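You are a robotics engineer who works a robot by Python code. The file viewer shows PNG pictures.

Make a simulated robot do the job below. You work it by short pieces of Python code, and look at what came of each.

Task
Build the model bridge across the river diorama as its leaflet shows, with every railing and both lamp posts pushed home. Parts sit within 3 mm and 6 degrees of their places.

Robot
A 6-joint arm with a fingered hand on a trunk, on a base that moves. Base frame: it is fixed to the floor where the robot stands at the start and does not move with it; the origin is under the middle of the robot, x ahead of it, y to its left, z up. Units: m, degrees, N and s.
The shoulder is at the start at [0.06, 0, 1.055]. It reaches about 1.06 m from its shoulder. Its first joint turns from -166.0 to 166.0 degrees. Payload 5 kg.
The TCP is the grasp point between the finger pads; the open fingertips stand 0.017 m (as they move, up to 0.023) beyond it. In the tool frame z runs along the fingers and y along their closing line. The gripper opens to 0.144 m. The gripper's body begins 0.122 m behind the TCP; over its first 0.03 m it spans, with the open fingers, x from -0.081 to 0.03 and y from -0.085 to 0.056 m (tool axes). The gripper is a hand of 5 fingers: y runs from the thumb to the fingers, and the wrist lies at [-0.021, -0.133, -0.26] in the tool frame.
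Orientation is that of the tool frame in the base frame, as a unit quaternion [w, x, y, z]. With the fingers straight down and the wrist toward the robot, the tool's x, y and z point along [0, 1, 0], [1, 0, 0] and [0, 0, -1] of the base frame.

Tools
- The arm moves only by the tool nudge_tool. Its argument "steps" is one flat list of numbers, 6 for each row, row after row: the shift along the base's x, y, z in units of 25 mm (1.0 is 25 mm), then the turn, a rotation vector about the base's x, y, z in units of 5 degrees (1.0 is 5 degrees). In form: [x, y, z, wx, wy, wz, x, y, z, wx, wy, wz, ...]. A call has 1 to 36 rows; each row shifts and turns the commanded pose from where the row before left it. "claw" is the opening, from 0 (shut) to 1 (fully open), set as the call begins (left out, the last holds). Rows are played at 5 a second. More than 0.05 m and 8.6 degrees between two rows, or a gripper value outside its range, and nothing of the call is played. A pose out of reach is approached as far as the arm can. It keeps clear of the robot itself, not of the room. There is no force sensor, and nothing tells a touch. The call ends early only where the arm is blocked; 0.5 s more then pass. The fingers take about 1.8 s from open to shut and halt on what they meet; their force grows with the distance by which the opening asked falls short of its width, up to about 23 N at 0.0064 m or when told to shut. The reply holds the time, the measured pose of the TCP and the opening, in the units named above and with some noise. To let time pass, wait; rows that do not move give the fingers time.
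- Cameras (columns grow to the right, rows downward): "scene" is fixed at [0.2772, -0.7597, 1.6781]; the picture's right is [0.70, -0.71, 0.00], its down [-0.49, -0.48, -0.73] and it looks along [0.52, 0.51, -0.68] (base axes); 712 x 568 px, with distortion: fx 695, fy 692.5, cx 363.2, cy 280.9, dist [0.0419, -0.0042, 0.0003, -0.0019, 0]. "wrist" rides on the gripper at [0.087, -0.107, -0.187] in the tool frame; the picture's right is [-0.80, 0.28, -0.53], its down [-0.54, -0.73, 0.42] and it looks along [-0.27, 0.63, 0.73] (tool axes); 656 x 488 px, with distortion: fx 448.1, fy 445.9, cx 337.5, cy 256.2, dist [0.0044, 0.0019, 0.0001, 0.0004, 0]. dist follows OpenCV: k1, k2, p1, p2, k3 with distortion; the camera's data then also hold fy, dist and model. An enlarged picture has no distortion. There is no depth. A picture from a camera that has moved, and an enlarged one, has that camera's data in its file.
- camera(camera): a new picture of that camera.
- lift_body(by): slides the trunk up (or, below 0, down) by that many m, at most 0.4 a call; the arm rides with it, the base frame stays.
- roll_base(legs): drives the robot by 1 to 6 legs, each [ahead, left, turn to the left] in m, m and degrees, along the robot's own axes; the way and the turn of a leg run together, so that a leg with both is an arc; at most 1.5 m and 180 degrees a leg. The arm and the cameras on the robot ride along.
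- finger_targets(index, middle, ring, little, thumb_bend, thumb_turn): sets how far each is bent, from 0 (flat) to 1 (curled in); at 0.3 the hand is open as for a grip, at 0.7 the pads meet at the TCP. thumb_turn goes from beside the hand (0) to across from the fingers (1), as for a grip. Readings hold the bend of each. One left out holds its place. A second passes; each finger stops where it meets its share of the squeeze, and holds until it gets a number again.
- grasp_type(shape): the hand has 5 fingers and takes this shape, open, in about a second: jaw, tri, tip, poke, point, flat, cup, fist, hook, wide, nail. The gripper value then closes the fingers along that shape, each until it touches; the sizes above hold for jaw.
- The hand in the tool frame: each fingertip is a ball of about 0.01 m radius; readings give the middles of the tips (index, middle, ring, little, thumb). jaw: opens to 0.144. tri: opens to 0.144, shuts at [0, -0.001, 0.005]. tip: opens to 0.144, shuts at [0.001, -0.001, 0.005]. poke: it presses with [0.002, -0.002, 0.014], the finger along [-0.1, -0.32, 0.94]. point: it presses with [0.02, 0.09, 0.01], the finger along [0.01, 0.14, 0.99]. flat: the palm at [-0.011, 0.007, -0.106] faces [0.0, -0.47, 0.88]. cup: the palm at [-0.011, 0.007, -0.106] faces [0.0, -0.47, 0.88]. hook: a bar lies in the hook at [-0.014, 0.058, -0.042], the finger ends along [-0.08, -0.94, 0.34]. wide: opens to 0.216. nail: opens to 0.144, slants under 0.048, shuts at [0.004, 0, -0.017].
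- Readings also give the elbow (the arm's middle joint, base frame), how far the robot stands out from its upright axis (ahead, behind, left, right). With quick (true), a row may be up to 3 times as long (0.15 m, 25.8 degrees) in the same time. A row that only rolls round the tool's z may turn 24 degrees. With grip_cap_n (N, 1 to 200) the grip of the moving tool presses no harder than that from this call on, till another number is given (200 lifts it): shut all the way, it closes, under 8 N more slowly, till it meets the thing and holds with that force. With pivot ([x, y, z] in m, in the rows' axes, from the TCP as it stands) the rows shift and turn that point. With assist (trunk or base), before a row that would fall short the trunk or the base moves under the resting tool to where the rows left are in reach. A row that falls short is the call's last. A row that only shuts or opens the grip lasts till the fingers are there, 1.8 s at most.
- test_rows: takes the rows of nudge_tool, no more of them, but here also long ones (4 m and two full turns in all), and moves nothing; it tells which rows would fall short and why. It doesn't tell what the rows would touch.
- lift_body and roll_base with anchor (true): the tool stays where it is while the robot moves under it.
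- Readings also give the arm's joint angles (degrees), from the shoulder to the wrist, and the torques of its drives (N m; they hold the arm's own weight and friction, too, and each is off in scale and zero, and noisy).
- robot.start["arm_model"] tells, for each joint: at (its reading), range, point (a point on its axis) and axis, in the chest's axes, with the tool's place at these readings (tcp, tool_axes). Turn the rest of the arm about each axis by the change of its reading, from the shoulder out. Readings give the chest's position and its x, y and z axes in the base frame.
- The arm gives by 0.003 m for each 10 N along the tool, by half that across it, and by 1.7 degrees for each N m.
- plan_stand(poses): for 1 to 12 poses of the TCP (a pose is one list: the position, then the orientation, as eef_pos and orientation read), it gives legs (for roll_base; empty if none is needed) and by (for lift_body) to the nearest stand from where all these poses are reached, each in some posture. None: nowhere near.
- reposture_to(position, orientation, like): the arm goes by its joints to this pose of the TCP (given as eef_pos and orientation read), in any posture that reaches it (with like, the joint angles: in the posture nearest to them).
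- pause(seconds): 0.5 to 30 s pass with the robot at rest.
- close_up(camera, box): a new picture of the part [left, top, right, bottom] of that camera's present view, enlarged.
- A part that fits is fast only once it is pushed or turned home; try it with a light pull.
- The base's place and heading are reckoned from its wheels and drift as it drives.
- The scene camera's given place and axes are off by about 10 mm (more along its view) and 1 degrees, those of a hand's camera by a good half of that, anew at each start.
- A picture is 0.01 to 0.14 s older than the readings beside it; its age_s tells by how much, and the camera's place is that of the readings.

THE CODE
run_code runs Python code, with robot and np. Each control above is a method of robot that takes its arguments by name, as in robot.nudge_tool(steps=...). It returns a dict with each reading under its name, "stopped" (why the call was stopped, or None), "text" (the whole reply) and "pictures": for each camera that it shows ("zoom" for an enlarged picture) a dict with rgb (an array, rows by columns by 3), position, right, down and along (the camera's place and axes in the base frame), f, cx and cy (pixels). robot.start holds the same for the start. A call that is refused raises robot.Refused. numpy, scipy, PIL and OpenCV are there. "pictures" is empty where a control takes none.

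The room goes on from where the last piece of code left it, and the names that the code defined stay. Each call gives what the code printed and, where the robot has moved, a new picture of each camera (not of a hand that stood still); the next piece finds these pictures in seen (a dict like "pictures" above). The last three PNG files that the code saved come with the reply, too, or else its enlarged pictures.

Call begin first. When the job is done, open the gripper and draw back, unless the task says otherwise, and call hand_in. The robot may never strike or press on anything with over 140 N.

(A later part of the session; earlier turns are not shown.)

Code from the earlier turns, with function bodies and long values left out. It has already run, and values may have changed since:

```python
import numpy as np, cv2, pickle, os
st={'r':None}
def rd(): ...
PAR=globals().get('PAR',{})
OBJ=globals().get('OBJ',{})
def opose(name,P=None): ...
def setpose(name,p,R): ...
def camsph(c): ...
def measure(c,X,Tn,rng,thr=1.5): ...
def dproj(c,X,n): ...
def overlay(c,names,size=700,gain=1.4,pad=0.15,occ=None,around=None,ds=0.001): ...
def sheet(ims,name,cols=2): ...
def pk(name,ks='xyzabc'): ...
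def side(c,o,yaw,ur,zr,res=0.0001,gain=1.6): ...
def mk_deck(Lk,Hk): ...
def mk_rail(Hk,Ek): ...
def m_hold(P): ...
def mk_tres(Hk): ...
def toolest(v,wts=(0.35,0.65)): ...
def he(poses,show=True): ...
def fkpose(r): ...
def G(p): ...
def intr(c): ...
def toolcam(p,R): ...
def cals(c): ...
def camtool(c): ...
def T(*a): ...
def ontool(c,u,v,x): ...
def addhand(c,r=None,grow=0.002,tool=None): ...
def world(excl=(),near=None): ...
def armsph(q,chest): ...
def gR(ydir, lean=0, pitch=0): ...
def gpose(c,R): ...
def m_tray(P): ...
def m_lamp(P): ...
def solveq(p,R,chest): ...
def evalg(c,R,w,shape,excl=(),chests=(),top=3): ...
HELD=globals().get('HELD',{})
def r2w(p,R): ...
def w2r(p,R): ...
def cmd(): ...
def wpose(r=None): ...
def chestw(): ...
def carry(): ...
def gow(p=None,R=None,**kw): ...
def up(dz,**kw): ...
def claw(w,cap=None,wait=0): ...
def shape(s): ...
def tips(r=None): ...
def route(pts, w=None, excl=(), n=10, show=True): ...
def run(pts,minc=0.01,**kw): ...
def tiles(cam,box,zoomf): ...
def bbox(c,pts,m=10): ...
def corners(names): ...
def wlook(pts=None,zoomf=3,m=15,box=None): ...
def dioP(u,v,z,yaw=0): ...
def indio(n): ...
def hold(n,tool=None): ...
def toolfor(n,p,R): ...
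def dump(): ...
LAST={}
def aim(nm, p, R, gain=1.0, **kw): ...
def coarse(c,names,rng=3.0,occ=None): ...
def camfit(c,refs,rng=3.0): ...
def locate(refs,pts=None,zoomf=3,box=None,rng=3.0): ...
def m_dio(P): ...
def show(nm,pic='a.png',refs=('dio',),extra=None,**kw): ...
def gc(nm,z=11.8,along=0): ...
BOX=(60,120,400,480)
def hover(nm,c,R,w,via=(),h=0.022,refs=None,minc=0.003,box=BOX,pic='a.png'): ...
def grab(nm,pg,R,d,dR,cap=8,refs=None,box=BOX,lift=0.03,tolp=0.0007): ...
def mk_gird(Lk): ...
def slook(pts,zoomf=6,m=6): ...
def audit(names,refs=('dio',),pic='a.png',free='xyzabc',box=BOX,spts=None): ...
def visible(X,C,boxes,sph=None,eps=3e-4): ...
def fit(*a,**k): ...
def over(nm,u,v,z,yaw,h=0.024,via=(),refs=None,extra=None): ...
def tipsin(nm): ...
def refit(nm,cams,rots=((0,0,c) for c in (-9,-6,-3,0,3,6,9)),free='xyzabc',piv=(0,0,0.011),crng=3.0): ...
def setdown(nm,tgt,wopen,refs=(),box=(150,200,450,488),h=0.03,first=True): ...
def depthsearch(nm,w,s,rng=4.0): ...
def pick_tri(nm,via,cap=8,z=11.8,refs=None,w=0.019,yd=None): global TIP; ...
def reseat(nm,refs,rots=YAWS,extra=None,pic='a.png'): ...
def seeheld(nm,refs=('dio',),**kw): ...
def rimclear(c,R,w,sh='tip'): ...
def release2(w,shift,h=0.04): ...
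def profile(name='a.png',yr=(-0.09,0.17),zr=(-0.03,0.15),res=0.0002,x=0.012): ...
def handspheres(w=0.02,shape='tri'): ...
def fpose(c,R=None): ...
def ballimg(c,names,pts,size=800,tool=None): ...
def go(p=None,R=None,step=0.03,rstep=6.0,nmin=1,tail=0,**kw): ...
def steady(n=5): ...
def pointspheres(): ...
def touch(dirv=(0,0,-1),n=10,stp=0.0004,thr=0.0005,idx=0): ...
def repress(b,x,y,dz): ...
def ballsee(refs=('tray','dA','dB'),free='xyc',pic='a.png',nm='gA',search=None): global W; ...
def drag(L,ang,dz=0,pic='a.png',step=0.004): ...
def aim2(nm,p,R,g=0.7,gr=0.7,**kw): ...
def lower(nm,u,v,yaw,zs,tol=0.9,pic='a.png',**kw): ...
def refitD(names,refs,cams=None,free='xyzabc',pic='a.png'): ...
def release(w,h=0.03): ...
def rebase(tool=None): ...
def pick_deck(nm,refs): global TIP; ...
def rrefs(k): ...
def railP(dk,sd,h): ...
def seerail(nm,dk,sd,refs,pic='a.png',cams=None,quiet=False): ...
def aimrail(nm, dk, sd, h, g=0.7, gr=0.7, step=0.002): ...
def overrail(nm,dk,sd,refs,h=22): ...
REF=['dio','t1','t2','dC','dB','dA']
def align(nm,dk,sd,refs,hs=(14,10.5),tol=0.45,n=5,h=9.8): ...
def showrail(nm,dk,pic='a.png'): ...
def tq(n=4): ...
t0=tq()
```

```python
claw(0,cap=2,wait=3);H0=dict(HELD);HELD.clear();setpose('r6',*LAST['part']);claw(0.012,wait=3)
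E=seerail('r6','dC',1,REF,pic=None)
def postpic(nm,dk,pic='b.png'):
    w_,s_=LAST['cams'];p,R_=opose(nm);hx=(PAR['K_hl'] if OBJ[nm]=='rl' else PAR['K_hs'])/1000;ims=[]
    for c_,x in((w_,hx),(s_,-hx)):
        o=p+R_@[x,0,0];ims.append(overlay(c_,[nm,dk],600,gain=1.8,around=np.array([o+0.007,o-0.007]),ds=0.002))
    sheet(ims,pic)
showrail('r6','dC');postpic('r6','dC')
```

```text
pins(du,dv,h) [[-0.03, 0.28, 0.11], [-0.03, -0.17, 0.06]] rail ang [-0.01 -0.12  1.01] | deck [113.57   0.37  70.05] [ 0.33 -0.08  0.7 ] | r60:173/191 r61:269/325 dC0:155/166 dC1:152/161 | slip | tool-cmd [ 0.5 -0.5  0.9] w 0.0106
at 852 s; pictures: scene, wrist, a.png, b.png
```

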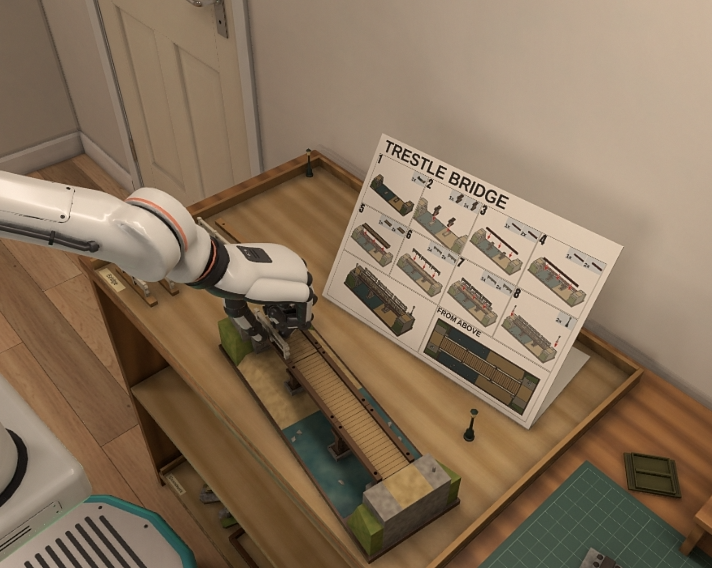

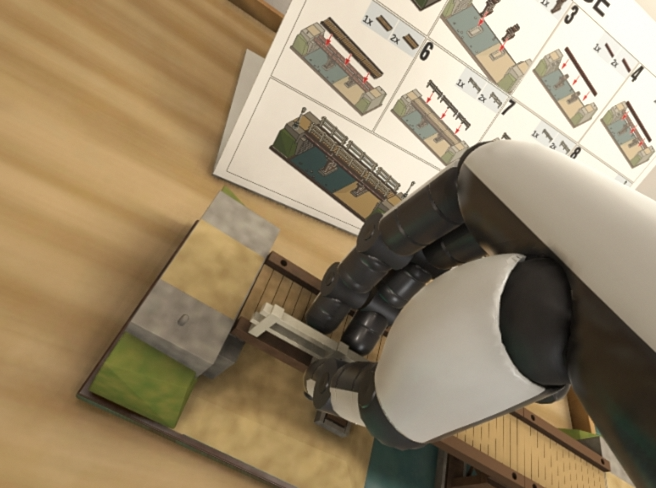

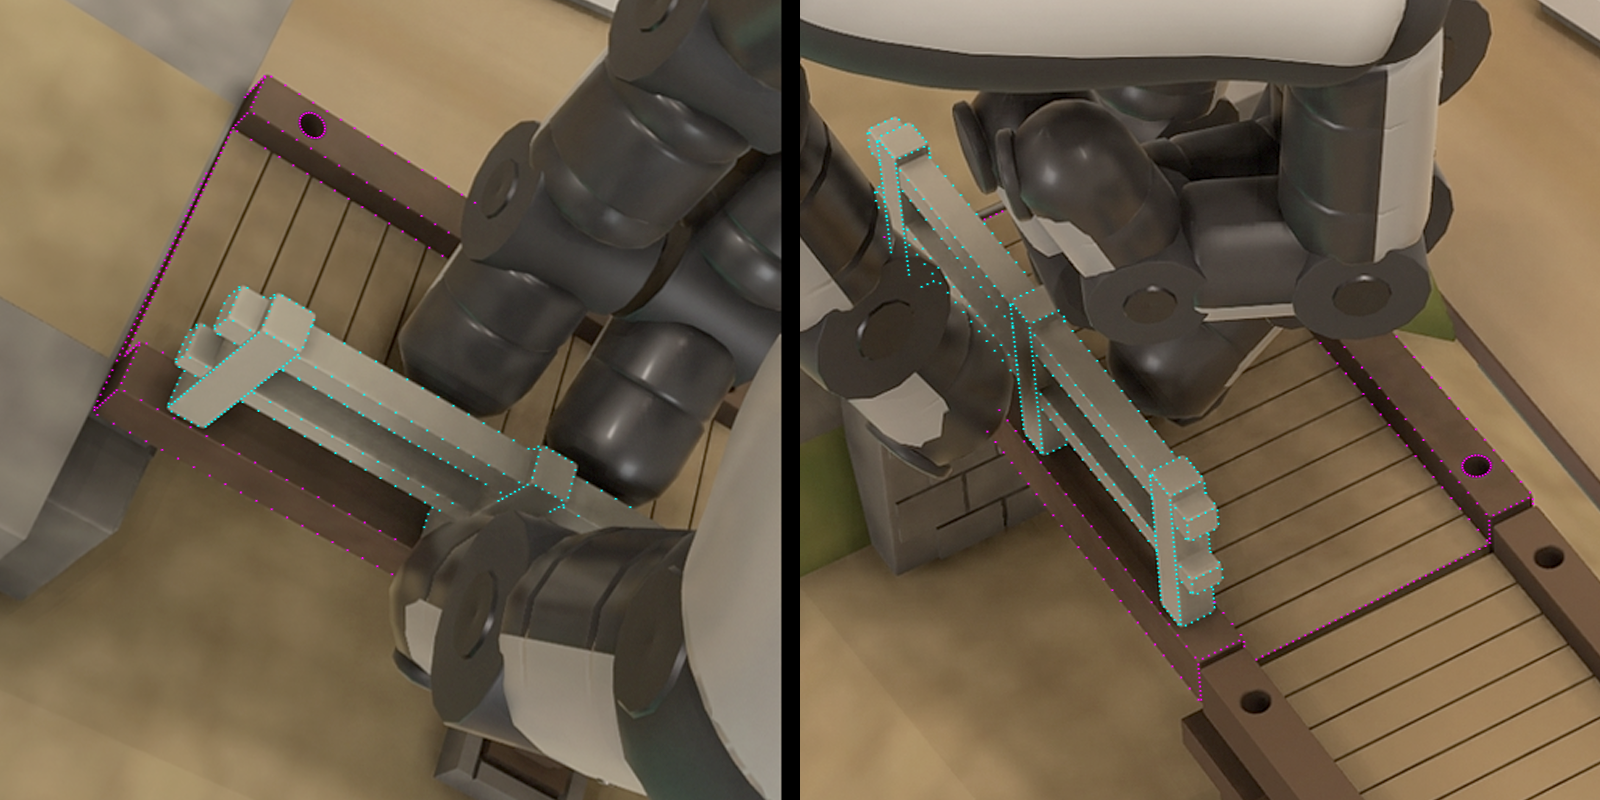

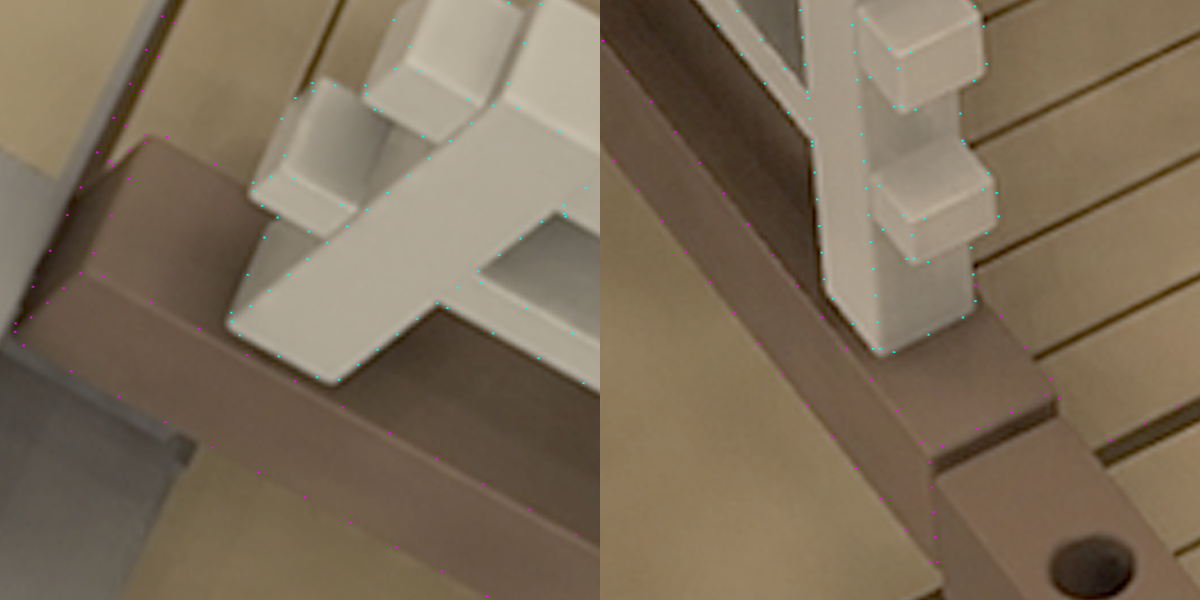

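```python
TIP=np.array([0.0,-0.0008,0.0048]);tp=LAST['tool'];want=gc('r6',18.7);dv=want-(tp[0]+tp[1]@TIP);print(dv*1000)
gow(cmd()[0]+dv,step=0.002);claw(0,cap=16,wait=3);rd();W=wlook(None,2.6,box=BOX);camfit(W,REF);hold('r6',camtool(W))
E=seerail('r6','dC',1,REF,pic=None);t0=tq(3);P0=cmd()[0].copy()
VD=opose('dio')[1][:,1]
for k in range(7):
    gow(cmd()[0]+[0,0,-0.0009]-VD*0.0002);E=seerail('r6','dC',1,REF,pic=None);dt=tq(2)-t0;print('   dtq',dt.round(2),'F~%.1f'%(dt[1]/0.42))
    if abs(indio('dC')[1][0]-0.3)>1.5 or dt[1]/0.42>12: break
showrail('r6','dC')
```

```text
[ 0.3596 -0.4507 -1.75  ]
pins(du,dv,h) [[0.15, 0.47, 1.27], [0.15, 0.22, 0.48]] rail ang [ 3.29 -0.47 -0.06] | deck [113.39   0.88  70.06] [ 0.48  0.08 -0.23] | r60:147/162 r61:220/283 dC0:179/186 dC1:145/158 | slip [ 0.37 -0.38 -0.87] [3.27 0.21 1.08] | tool-cmd [ 0.5 -0.2  0.4] w 0.0015
pins(du,dv,h) [[0.09, 0.37, 0.49], [0.1, 0.2, 0.32]] rail ang [ 2.97 -0.13 -0.07] | deck [113.42   0.85  70.08] [ 0.27 -0.01 -0.19] | r60:142/159 r61:231/276 dC0:178/185 dC1:146/159 | slip [-0.11 -0.29  0.09] [-0.34 -0.34  0.  ] | tool-cmd [ 0.7 -0.1  0.8] w 0.0008
   dtq [-0.12  0.14  0.36  0.12  0.04 -0.01  0.  ] F~0.3
pins(du,dv,h) [[0.13, 0.38, 0.53], [0.13, 0.2, 0.24]] rail ang [ 3.3  -0.18 -0.02] | deck [113.42   0.81  70.07] [ 0.07  0.02 -0.15] | r60:146/163 r61:224/286 dC0:177/183 dC1:144/154 | slip [ 0.04 -0.24 -0.32] [ 0.36  0.06 -0.04] | tool-cmd [ 0.7 -0.1  1.3] w 0.0008
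   dtq [ 0.01  0.88  0.2   1.39 -0.25  0.03  0.  ] F~2.1
pins(du,dv,h) [[0.11, 0.36, 0.48], [0.11, 0.2, 0.26]] rail ang [ 3.75 -0.16  0.03] | deck [113.41   0.77  70.07] [ 0.14  0.   -0.07] | r60:147/163 r61:215/289 dC0:179/183 dC1:144/154 | slip [-0.21 -0.05 -0.11] [ 0.45 -0.04 -0.04] | tool-cmd [0.7 0.  2.2] w 0.001
   dtq [-0.09  1.15  0.05  1.59 -0.14  0.17 -0.02] F~2.7
pins(du,dv,h) [[0.16, 0.38, 0.56], [0.16, 0.16, 0.2]] rail ang [ 4.04 -0.2   0.07] | deck [113.4    0.71  70.06] [ 0.05  0.05 -0.08] | r60:145/164 r61:224/288 dC0:179/183 dC1:142/153 | slip [ 0.04 -0.15 -0.23] [ 0.3   0.07 -0.06] | tool-cmd [0.7 0.  2.8] w 0.001
   dtq [-0.37  1.91  0.21  2.19 -0.33  0.18 -0.06] F~4.6
pins(du,dv,h) [[0.12, 0.38, 0.58], [0.13, 0.12, 0.21]] rail ang [ 3.93 -0.2   0.1 ] | deck [113.39   0.61  70.08] [-0.06  0.05 -0.08] | r60:148/164 r61:220/280 dC0:182/187 dC1:145/154 | slip [ 0.06 -0.13 -0.42] [-0.1   0.03 -0.01] | tool-cmd [ 0.7 -0.   3.3] w 0.0014
   dtq [-0.36  2.9   0.29  2.65 -0.44  0.29 -0.04] F~6.9
pins(du,dv,h) [[0.12, 0.36, 0.6], [0.12, 0.11, 0.22]] rail ang [ 4.17 -0.21  0.12] | deck [113.38   0.55  70.09] [-0.08  0.05 -0.05] | r60:146/164 r61:224/281 dC0:179/186 dC1:143/153 | slip [ 0.01 -0.2  -0.25] [ 0.23 -0.01  0.  ] | tool-cmd [ 0.7 -0.   4.1] w 0.0015
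   dtq [-0.44  3.93  0.08  3.43 -0.56  0.37 -0.07] F~9.4
pins(du,dv,h) [[0.11, 0.32, 0.58], [0.11, 0.13, 0.26]] rail ang [ 4.34 -0.18  0.1 ] | deck [113.38   0.52  70.08] [-0.02  0.04 -0.03] | r60:147/165 r61:228/280 dC0:180/186 dC1:143/153 | slip [-0.   -0.1  -0.09] [ 0.16 -0.03  0.03] | tool-cmd [ 0.6 -0.   5. ] w 0.0015
   dtq [-0.38  3.62 -0.1   3.36 -0.64  0.33 -0.1 ] F~8.6
at 870 s; pictures: scene, wrist, a.png
```

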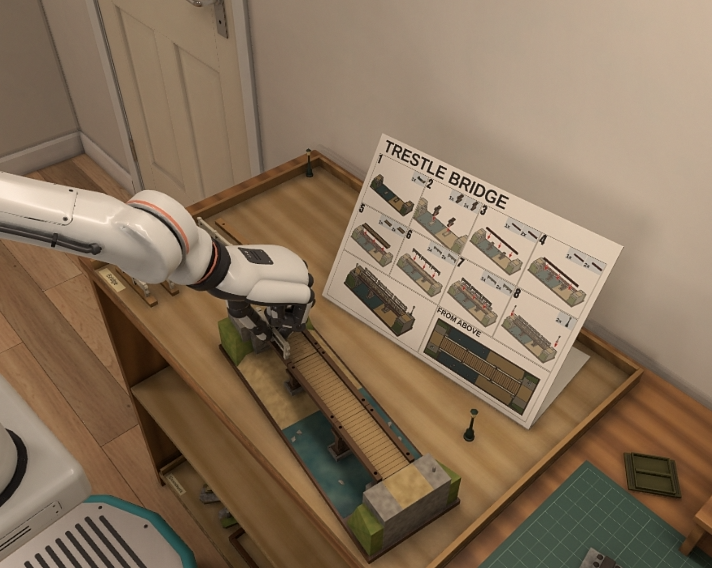

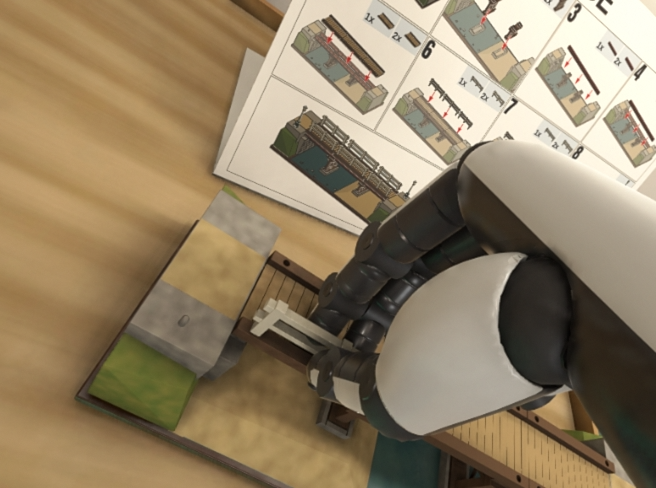

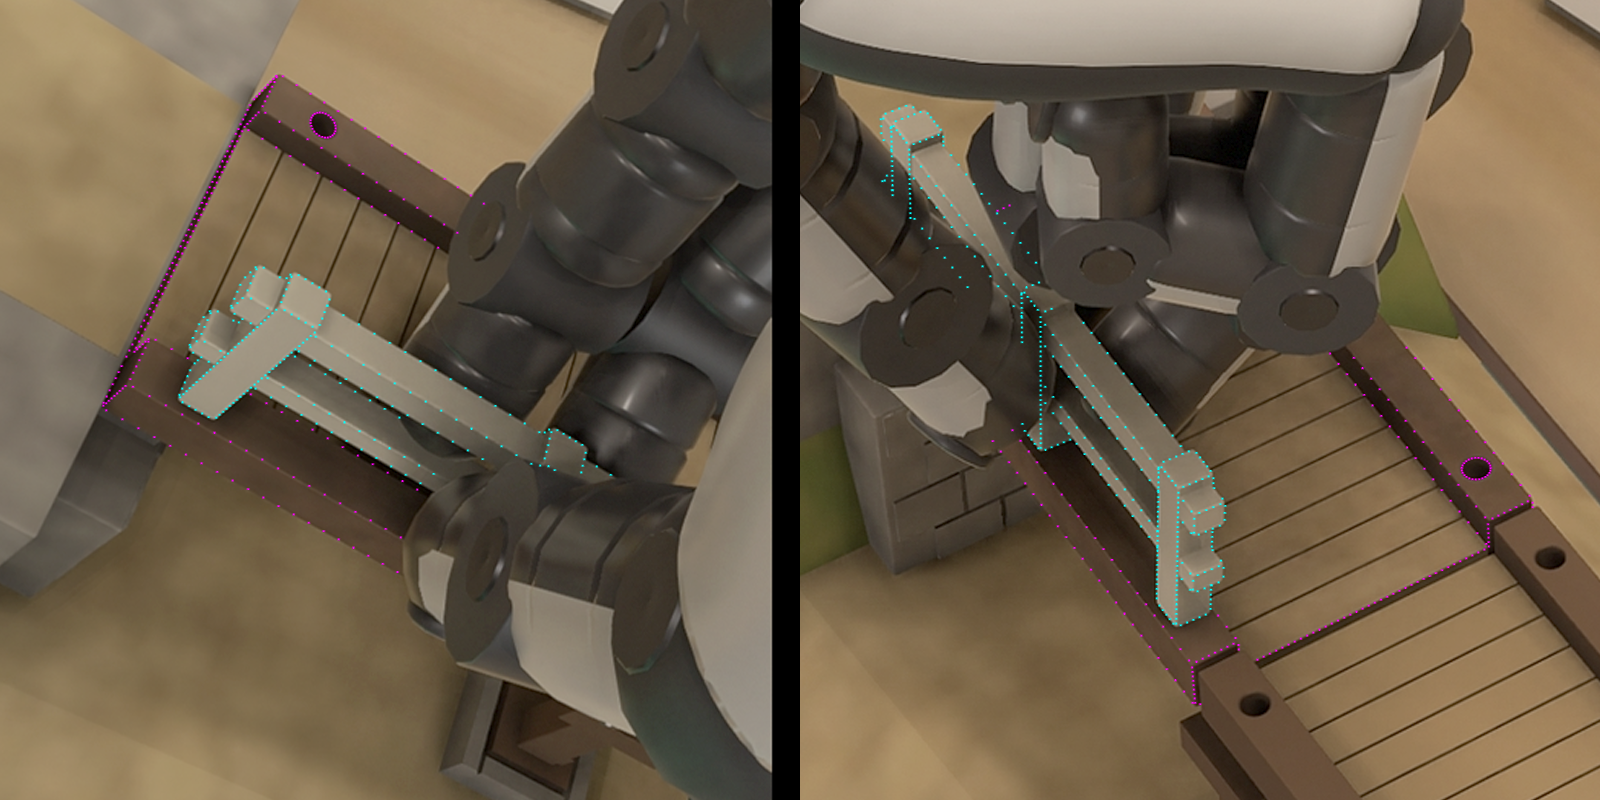

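```python
for k in range(4):
    gow(cmd()[0]+VD*0.0005);E=seerail('r6','dC',1,REF,pic=None);dt=tq(2)-t0;print('   F~%.1f'%(dt[1]/0.42))
    if abs(indio('dC')[1][0]-0.3)>1.0 or indio('r6')[1][0]<1.0: break
up(0.0052,step=0.001);E=seerail('r6','dC',1,REF,pic=None);dt=tq(2)-t0;print('   F~%.1f'%(dt[1]/0.42))
for k in range(3):
    up(0.0008);E=seerail('r6','dC',1,REF,pic=None);print('   ',indio('r6')[0])
    if indio('r6')[0][2]>87.0: break
showrail('r6','dC')
```

```text
pins(du,dv,h) [[0.07, 0.36, 0.58], [0.07, 0.17, 0.21]] rail ang [ 4.38 -0.22  0.05] | deck [113.17   0.53  70.15] [-0.19  0.03 -0.09] | r60:148/166 r61:225/279 dC0:158/185 dC1:143/153 | slip [-0.17  0.17 -0.05] [ 0.08 -0.02  0.04] | tool-cmd [ 0.9 -0.1  5. ] w 0.0017
   F~10.5
pins(du,dv,h) [[0.09, 0.37, 0.62], [0.09, 0.2, 0.22]] rail ang [ 4.12 -0.2  -0.04] | deck [113.13   0.6   70.29] [-0.66  0.08 -0.16] | r60:148/165 r61:229/281 dC0:158/183 dC1:145/156 | slip [-0.07  0.52  0.27] [-0.21 -0.1   0.11] | tool-cmd [ 0.7 -0.   5.1] w 0.0014
   F~9.6
pins(du,dv,h) [[0.06, 0.36, 0.62], [0.07, 0.16, 0.25]] rail ang [ 3.97 -0.17  0.08] | deck [113.22   0.67  70.36] [-0.88  0.09 -0.06] | r60:149/164 r61:228/280 dC0:153/184 dC1:146/156 | slip [0.19 0.01 0.09] [-0.13 -0.03 -0.18] | tool-cmd [ 1.  -0.3  5.3] w 0.0015
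   F~8.8
pins(du,dv,h) [[0.1, 0.41, 0.66], [0.1, 0.22, 0.33]] rail ang [ 4.2  -0.19  0.08] | deck [113.22   0.82  70.39] [-0.7   0.03 -0.05] | r60:146/162 r61:225/282 dC0:158/186 dC1:148/157 | slip [-0.12  0.22  0.86] [0.03 0.   0.1 ] | tool-cmd [ 0.8 -0.2  1. ] w 0.0014
   F~2.2
pins(du,dv,h) [[-0.17, 0.45, 0.94], [-0.17, 0.22, 0.54]] rail ang [ 4.11 -0.13  0.04] | deck [112.88   1.05  70.44] [-0.41  0.15 -0.12] | r60:144/162 r61:218/278 dC0:177/188 dC1:146/155 | slip [ 0.12 -0.    0.09] [-0.1  -0.06 -0.03] | tool-cmd [ 0.5 -0.8  0.7] w 0.0005
    [112.77  26.37  86.47]
pins(du,dv,h) [[0.06, 0.51, 0.92], [0.06, 0.21, 0.79]] rail ang [4.3  0.11 0.11] | deck [113.07   1.32  70.74] [-0.22  0.19 -0.09] | r60:143/158 r61:214/276 dC0:170/185 dC1:150/162 | slip [-0.17  0.1   0.18] [ 0.21 -0.28 -0.09] | tool-cmd [ 0.4 -0.3  0.4] w 0.0005
    [113.22  26.62  86.97]
pins(du,dv,h) [[0.02, 0.43, 0.99], [0.02, -0.03, 1.07]] rail ang [4.29 0.22 0.18] | deck [113.05   1.5   70.48] [ 1.48  0.17 -0.14] | r60:142/160 r61:212/277 dC0:176/187 dC1:149/161 | slip [-0.05 -0.03 -0.09] [-0.05 -0.16 -0.07] | tool-cmd [ 0.8 -0.3 -0. ] w 0.0005
    [113.19  26.34  87.64]
at 882 s; pictures: scene, wrist, a.png
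```

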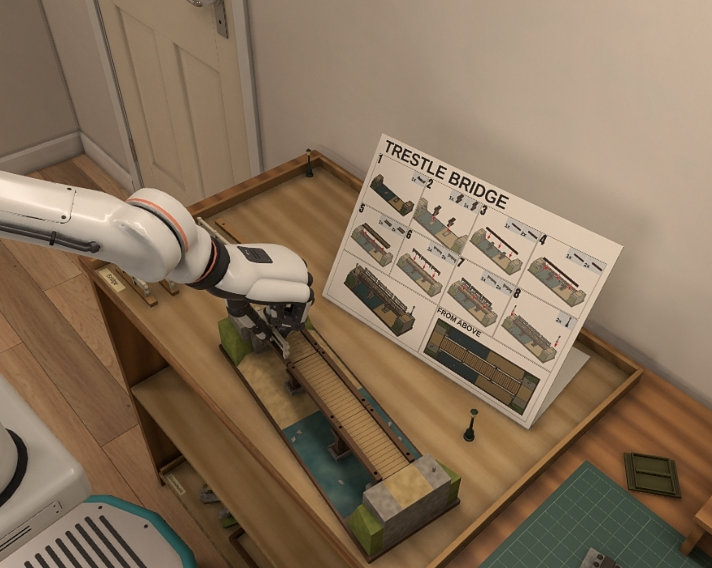

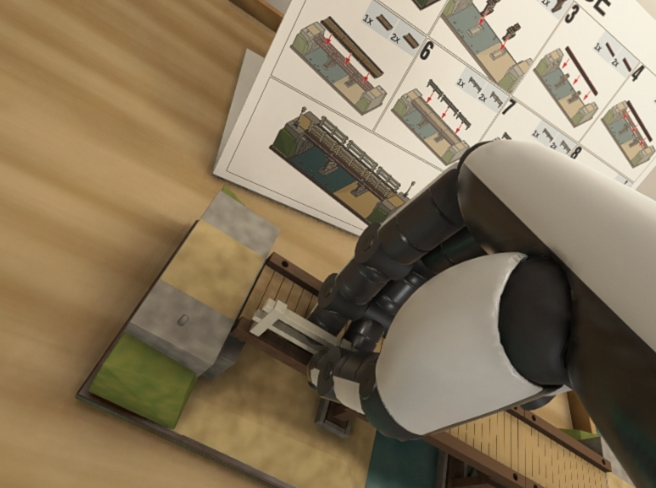

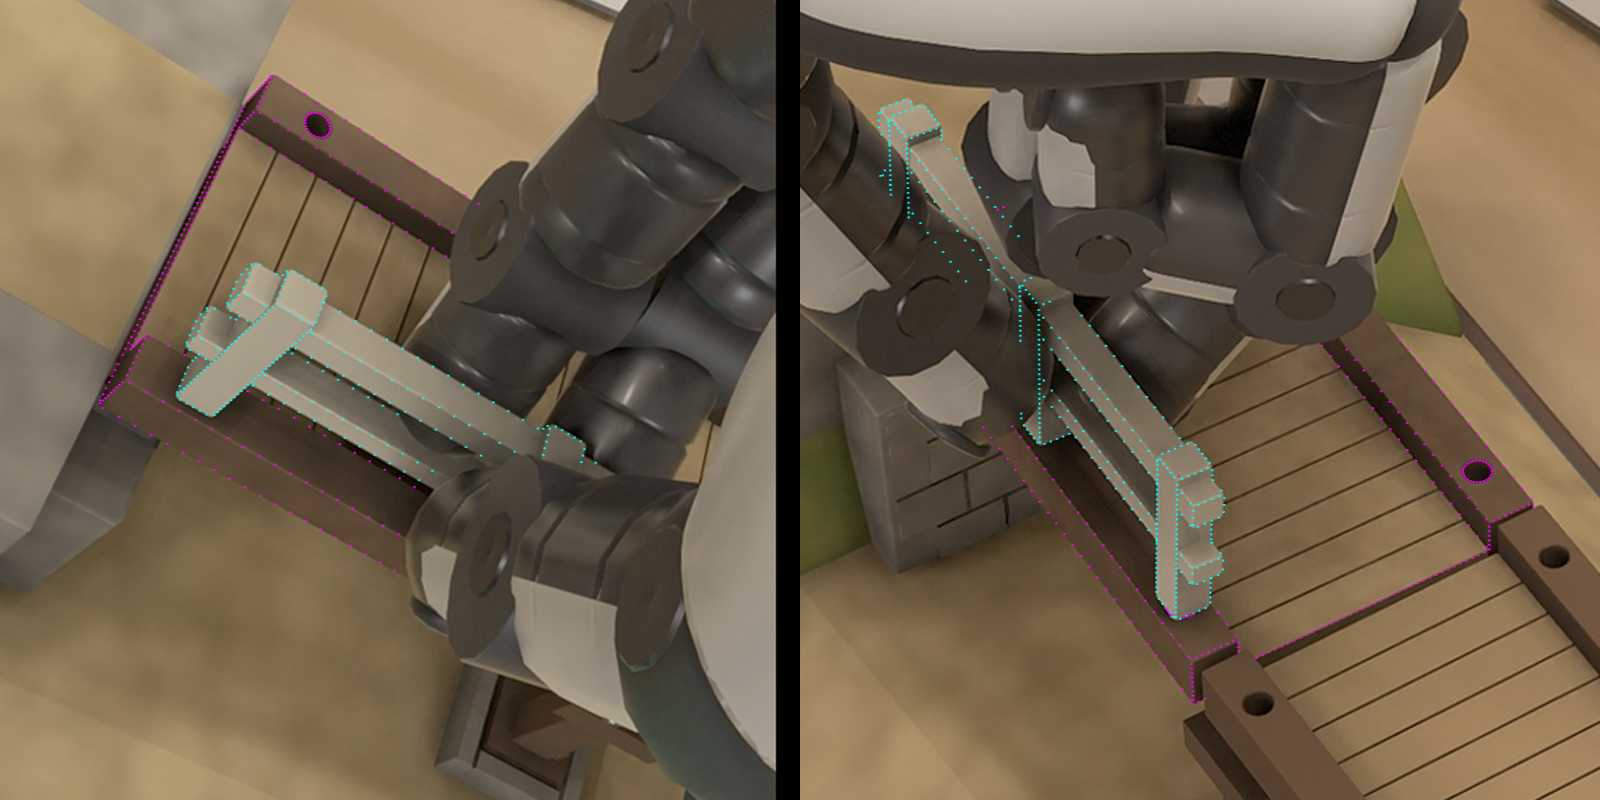

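```python
def aimnom(nm,u,sd,h,g=0.7,gr=0.7,v0=0):
    dk='dC' if u>50 else 'dA' if u<-50 else 'dB';keep=opose(dk);setpose(dk,*dioP(u,v0,70.05,0));aimrail(nm,dk,sd,h,g,gr,step=0.001);setpose(dk,*keep)
claw(0,cap=10,wait=1)
for z,gr in((1.5,0.9),(1.2,0.7),(0.3,0.7)):
    aimnom('r6',113.4,1,z,g=0.9,gr=gr,v0=-0.1);E=seerail('r6','dC',1,REF,pic=None)
showrail('r6','dC')
```

```text
pins(du,dv,h) [[0.73, -0.92, 1.91], [0.79, -1.14, -1.21]] rail ang [ 0.32 -1.52 -0.17] | deck [113.01   1.11  70.37] [ 1.88  0.66 -0.25] | r60:142/157 r61:174/245 dC0:116/190 dC1:49/163 | slip [0.25 0.33 0.47] [-0.11  1.39  0.49] | tool-cmd [ 0.5 -0.1  0.5] w 0.0007
pins(du,dv,h) [[0.41, -0.8, 1.22], [0.42, -0.47, 0.03]] rail ang [ 0.09 -0.31 -0.41] | deck [112.87   0.3   70.6 ] [ 0.4   0.51 -0.17] | r60:137/156 r61:184/250 dC0:128/188 dC1:152/163 | slip [ 0.17 -0.31 -0.08] [ 0.38 -0.16  0.21] | tool-cmd [ 0.8 -0.3  0.6] w 0.0002
pins(du,dv,h) [[0.49, -0.48, -0.07], [0.5, -0.74, -0.71]] rail ang [-0.13 -0.08 -0.03] | deck [112.82   0.31  70.65] [ 0.37  0.37 -0.21] | r60:137/150 r61:174/243 dC0:136/187 dC1:149/160 | slip [-0.04 -0.12 -0.05] [-0.17 -0.26 -0.4 ] | tool-cmd [ 1.2 -0.3  0.7] w 0.0
at 886 s; pictures: scene, wrist, a.png
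```

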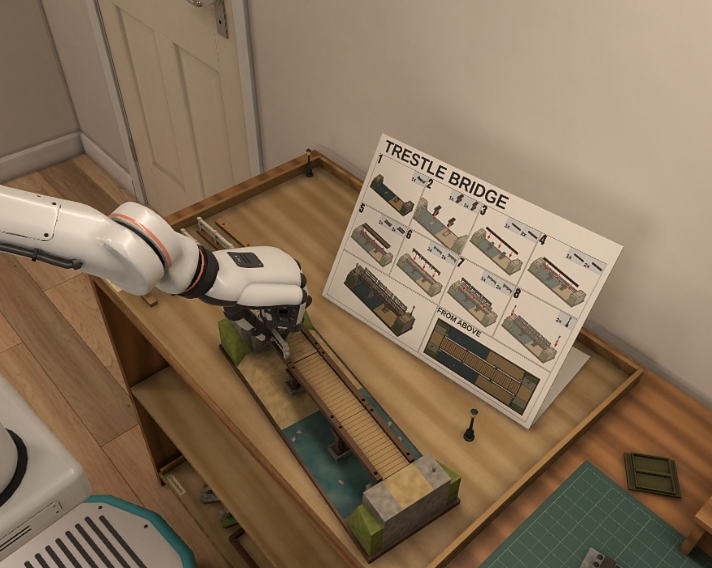

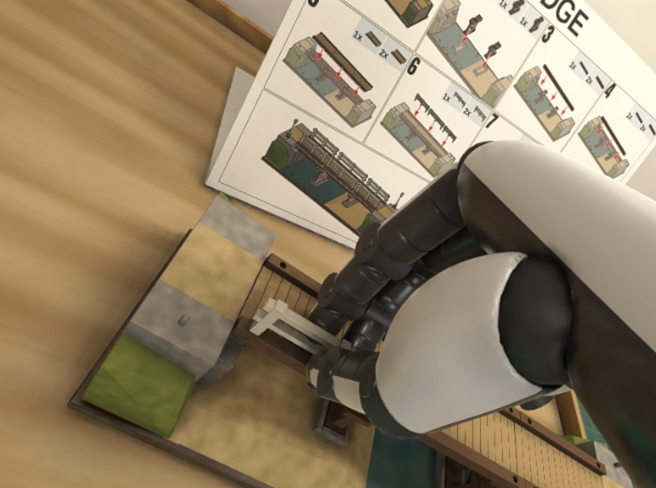

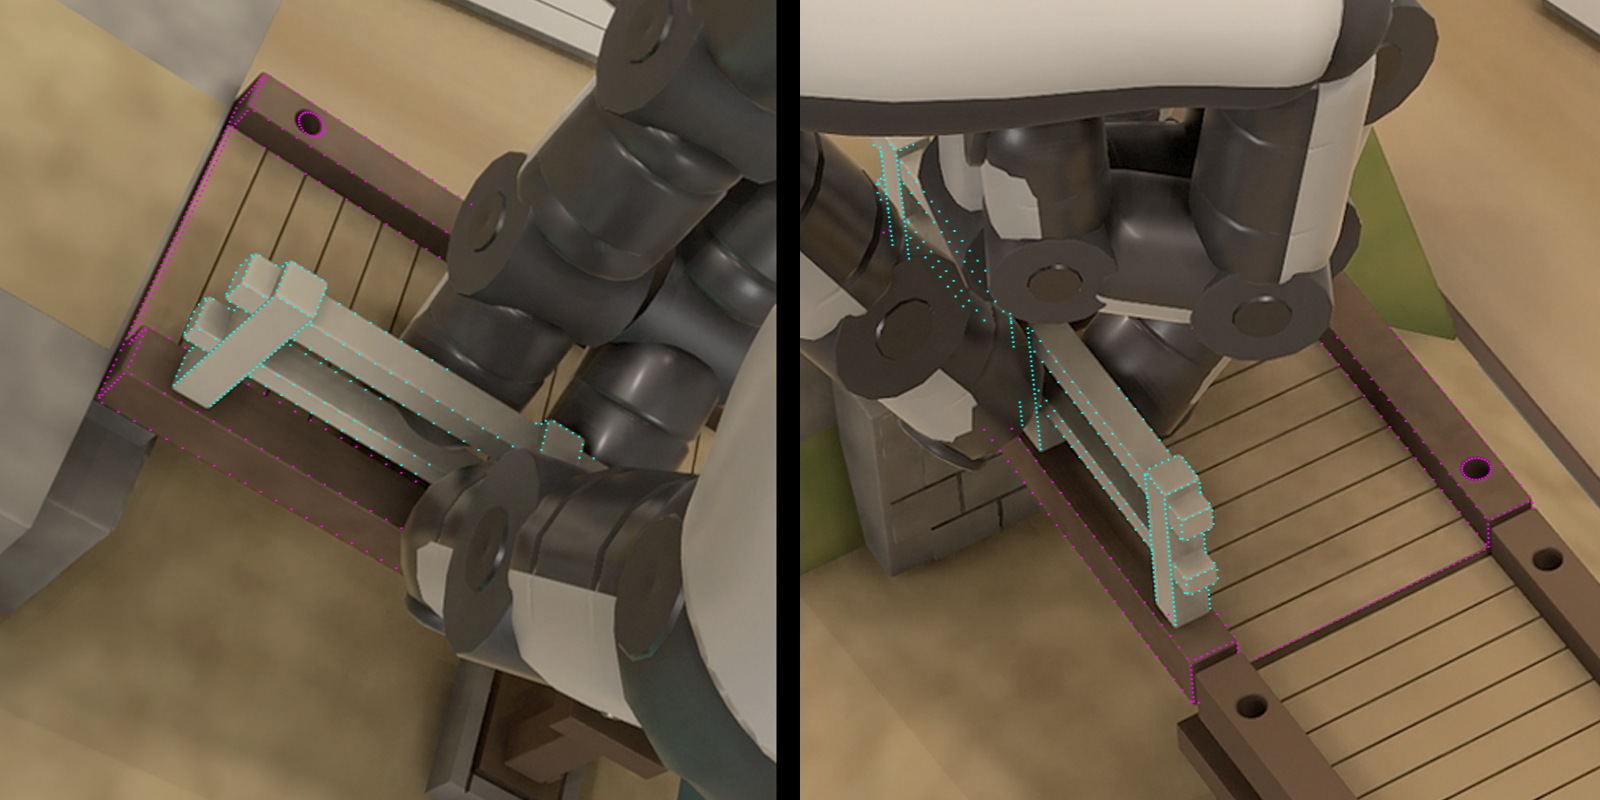

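```python
setpose('dC',*dioP(113.4,0.1,70.05,-0.1));E=seerail('r6','dC',1,REF,pic=None)
gow(cmd()[0]+[0,0,-0.0018]-VD*0.0002,step=0.001);E=seerail('r6','dC',1,REF,pic=None)
up(0.001)
def letgo(nm,dk,sd,refs,h=0.035):
    claw(0,cap=2,wait=2);HELD.clear();setpose(nm,*LAST['part']);claw(0.013,wait=3);up(0.012,step=0.004);up(h-0.012,step=0.008)
    setpose(nm,*railP(dk,sd,0.1));E=seerail(nm,dk,sd,refs);dump();return E
E=letgo('r6','dC',1,REF)
```

```text
pins(du,dv,h) [[-0.13, -0.21, 0.2], [-0.13, -0.39, 0.09]] rail ang [-0.02 -0.04 -0.02] | deck [113.51   0.02  70.13] [ 0.3   0.03 -0.15] | r60:141/155 r61:184/253 dC0:170/188 dC1:149/158 | slip [ 0.06 -0.11 -0.05] [ 0.16  0.08 -0.04] | tool-cmd [ 1.1 -0.4  0.7] w 0.0
pins(du,dv,h) [[0.22, 0.03, 0.12], [0.22, -0.14, 0.0]] rail ang [-0.32  0.13 -0.07] | deck [113.51  -0.1   70.  ] [ 0.01  0.21 -0.18] | r60:137/151 r61:188/255 dC0:159/181 dC1:147/159 | slip [-0.09  0.14 -0.19] [-0.29 -0.1   0.  ] | tool-cmd [0.8 0.2 2. ] w 0.0001
pins(du,dv,h) [[0.31, 0.22, 0.12], [0.31, 0.16, 0.02]] rail ang [-0.15 -0.12 -0.05] | deck [113.61   0.17  69.94] [ 0.34 -0.05 -0.09] | r60:166/192 r61:221/262 dC0:212/218 dC1:220/232 | slip | tool-cmd [0.5 0.9 0.3] w 0.0117
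at 893 s; pictures: scene, wrist, a.png
```

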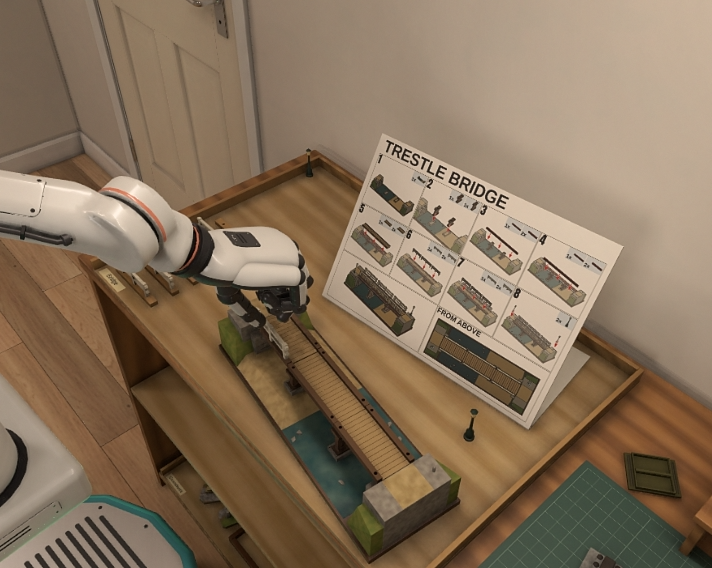

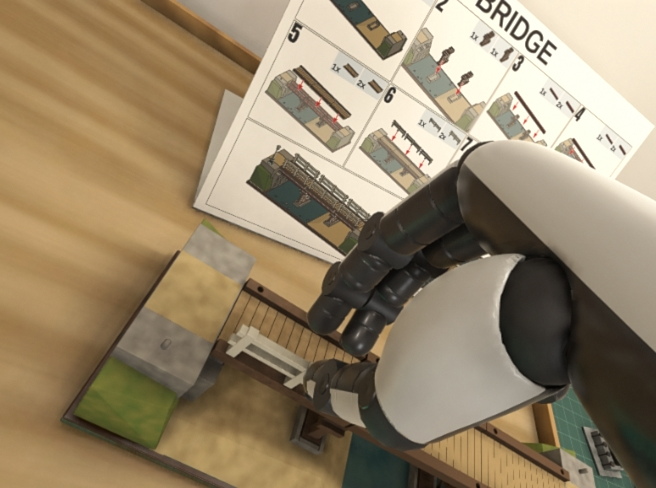

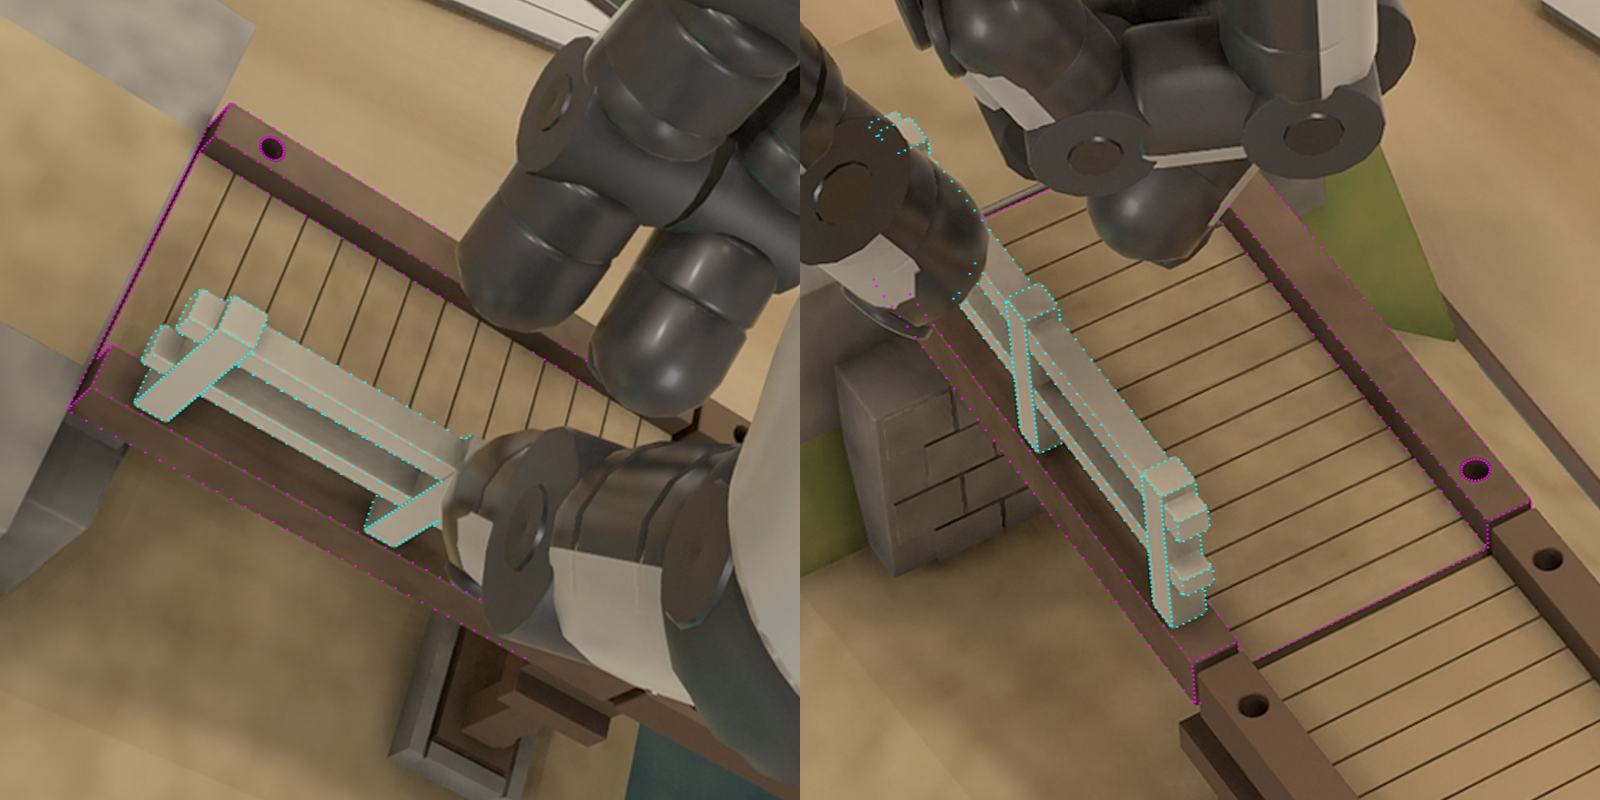

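```python
def pick_rail(k,via=()):
    global TIP
    TIP=np.array([0.0,-0.0008,0.0048]);nm='r%d'%k;R=gR(PAR[nm+'.c']-90,0,-3);c=gc(nm,18.7);refs=rrefs(k);p0,R0_=cmd()
    v=[(np.array([p0[0],p0[1],0.99]),R0_)]+list(via)+[(np.array([c[0],c[1]-0.04,0.97]),R),(gpose(c,R)+[0,0,0.07],R)]
    pg,d,dR=hover(nm,c,R,st['r']['grip_width'] if False else 0.013,via=v,h=0.028,refs=refs,pic=None)
    gow(pg-d+[0,0,0.022],dR.T@R,step=0.004)
    grab(nm,pg,R,d,dR,cap=10,refs=refs,lift=0)
    up(0.013,step=0.002)
    seeheld(nm,refs=refs[1:]);print(tipsin(nm));rebase()
pick_rail(5)
```

```text
[ 0.691 -0.203  0.99 ] [36, -23, 127, 14, 44, -50] e0.0 js2 r6:18.1 dC:45.7 gB:56.4
[0.822 0.07  0.97 ] [-9, -8, 115, -26, 40, 13] e0.0 js8 r6:46.7 dC:74.7 dio:78.5
[0.823 0.11  0.913] [-15, -4, 119, -35, 33, 30] e0.0 js2 r5:50.0 r4:53.2 r3:77.8
[0.823 0.11  0.871] [-15, -1, 123, -40, 26, 39] e0.0 js1 r5:10.9 r4:18.6 h5:37.4
loc n787 med0.04 inl0.92 seen-cmd [-1.25 -0.15  1.  ] [ 0.17 -0.28  0.15] read-cmd [-1.45 -0.02  1.21]
tips [[11.5, 15.5, 5.9], [-12.3, 15.5, 5.7], [-0.1, -17.1, 3.5]] w 0.0118
loc n747 med0.05 inl0.92 seen-cmd [-0.9  -0.51  1.14] [ 0.24 -0.55  0.27] read-cmd [-0.04 -0.64  1.1 ]
closed 0.0014 [[11.8, 10.3, 6.3], [-12.0, 9.5, 6.3], [-0.7, -12.6, 4.2]]
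r5 in dio [447.23 -34.47  23.  ] [ 1.54 -0.17  6.68] | med0.05 r50:146/163 r51:197/254 h50:88/91 h51:126/130 sd [0.11, 0.11, 0.14, 0.23, 0.17, 0.12] | slip [-0.55  0.05 -1.13] [1.11 0.08 1.18] | tool-cmd [-0.8 -0.7  1. ] w 0.001
[[12.6, -10.6, 16.8], [-10.9, -10.6, 17.3], [-0.4, 12.2, 17.8]]
at 908 s; pictures: scene, wrist, a.png
```

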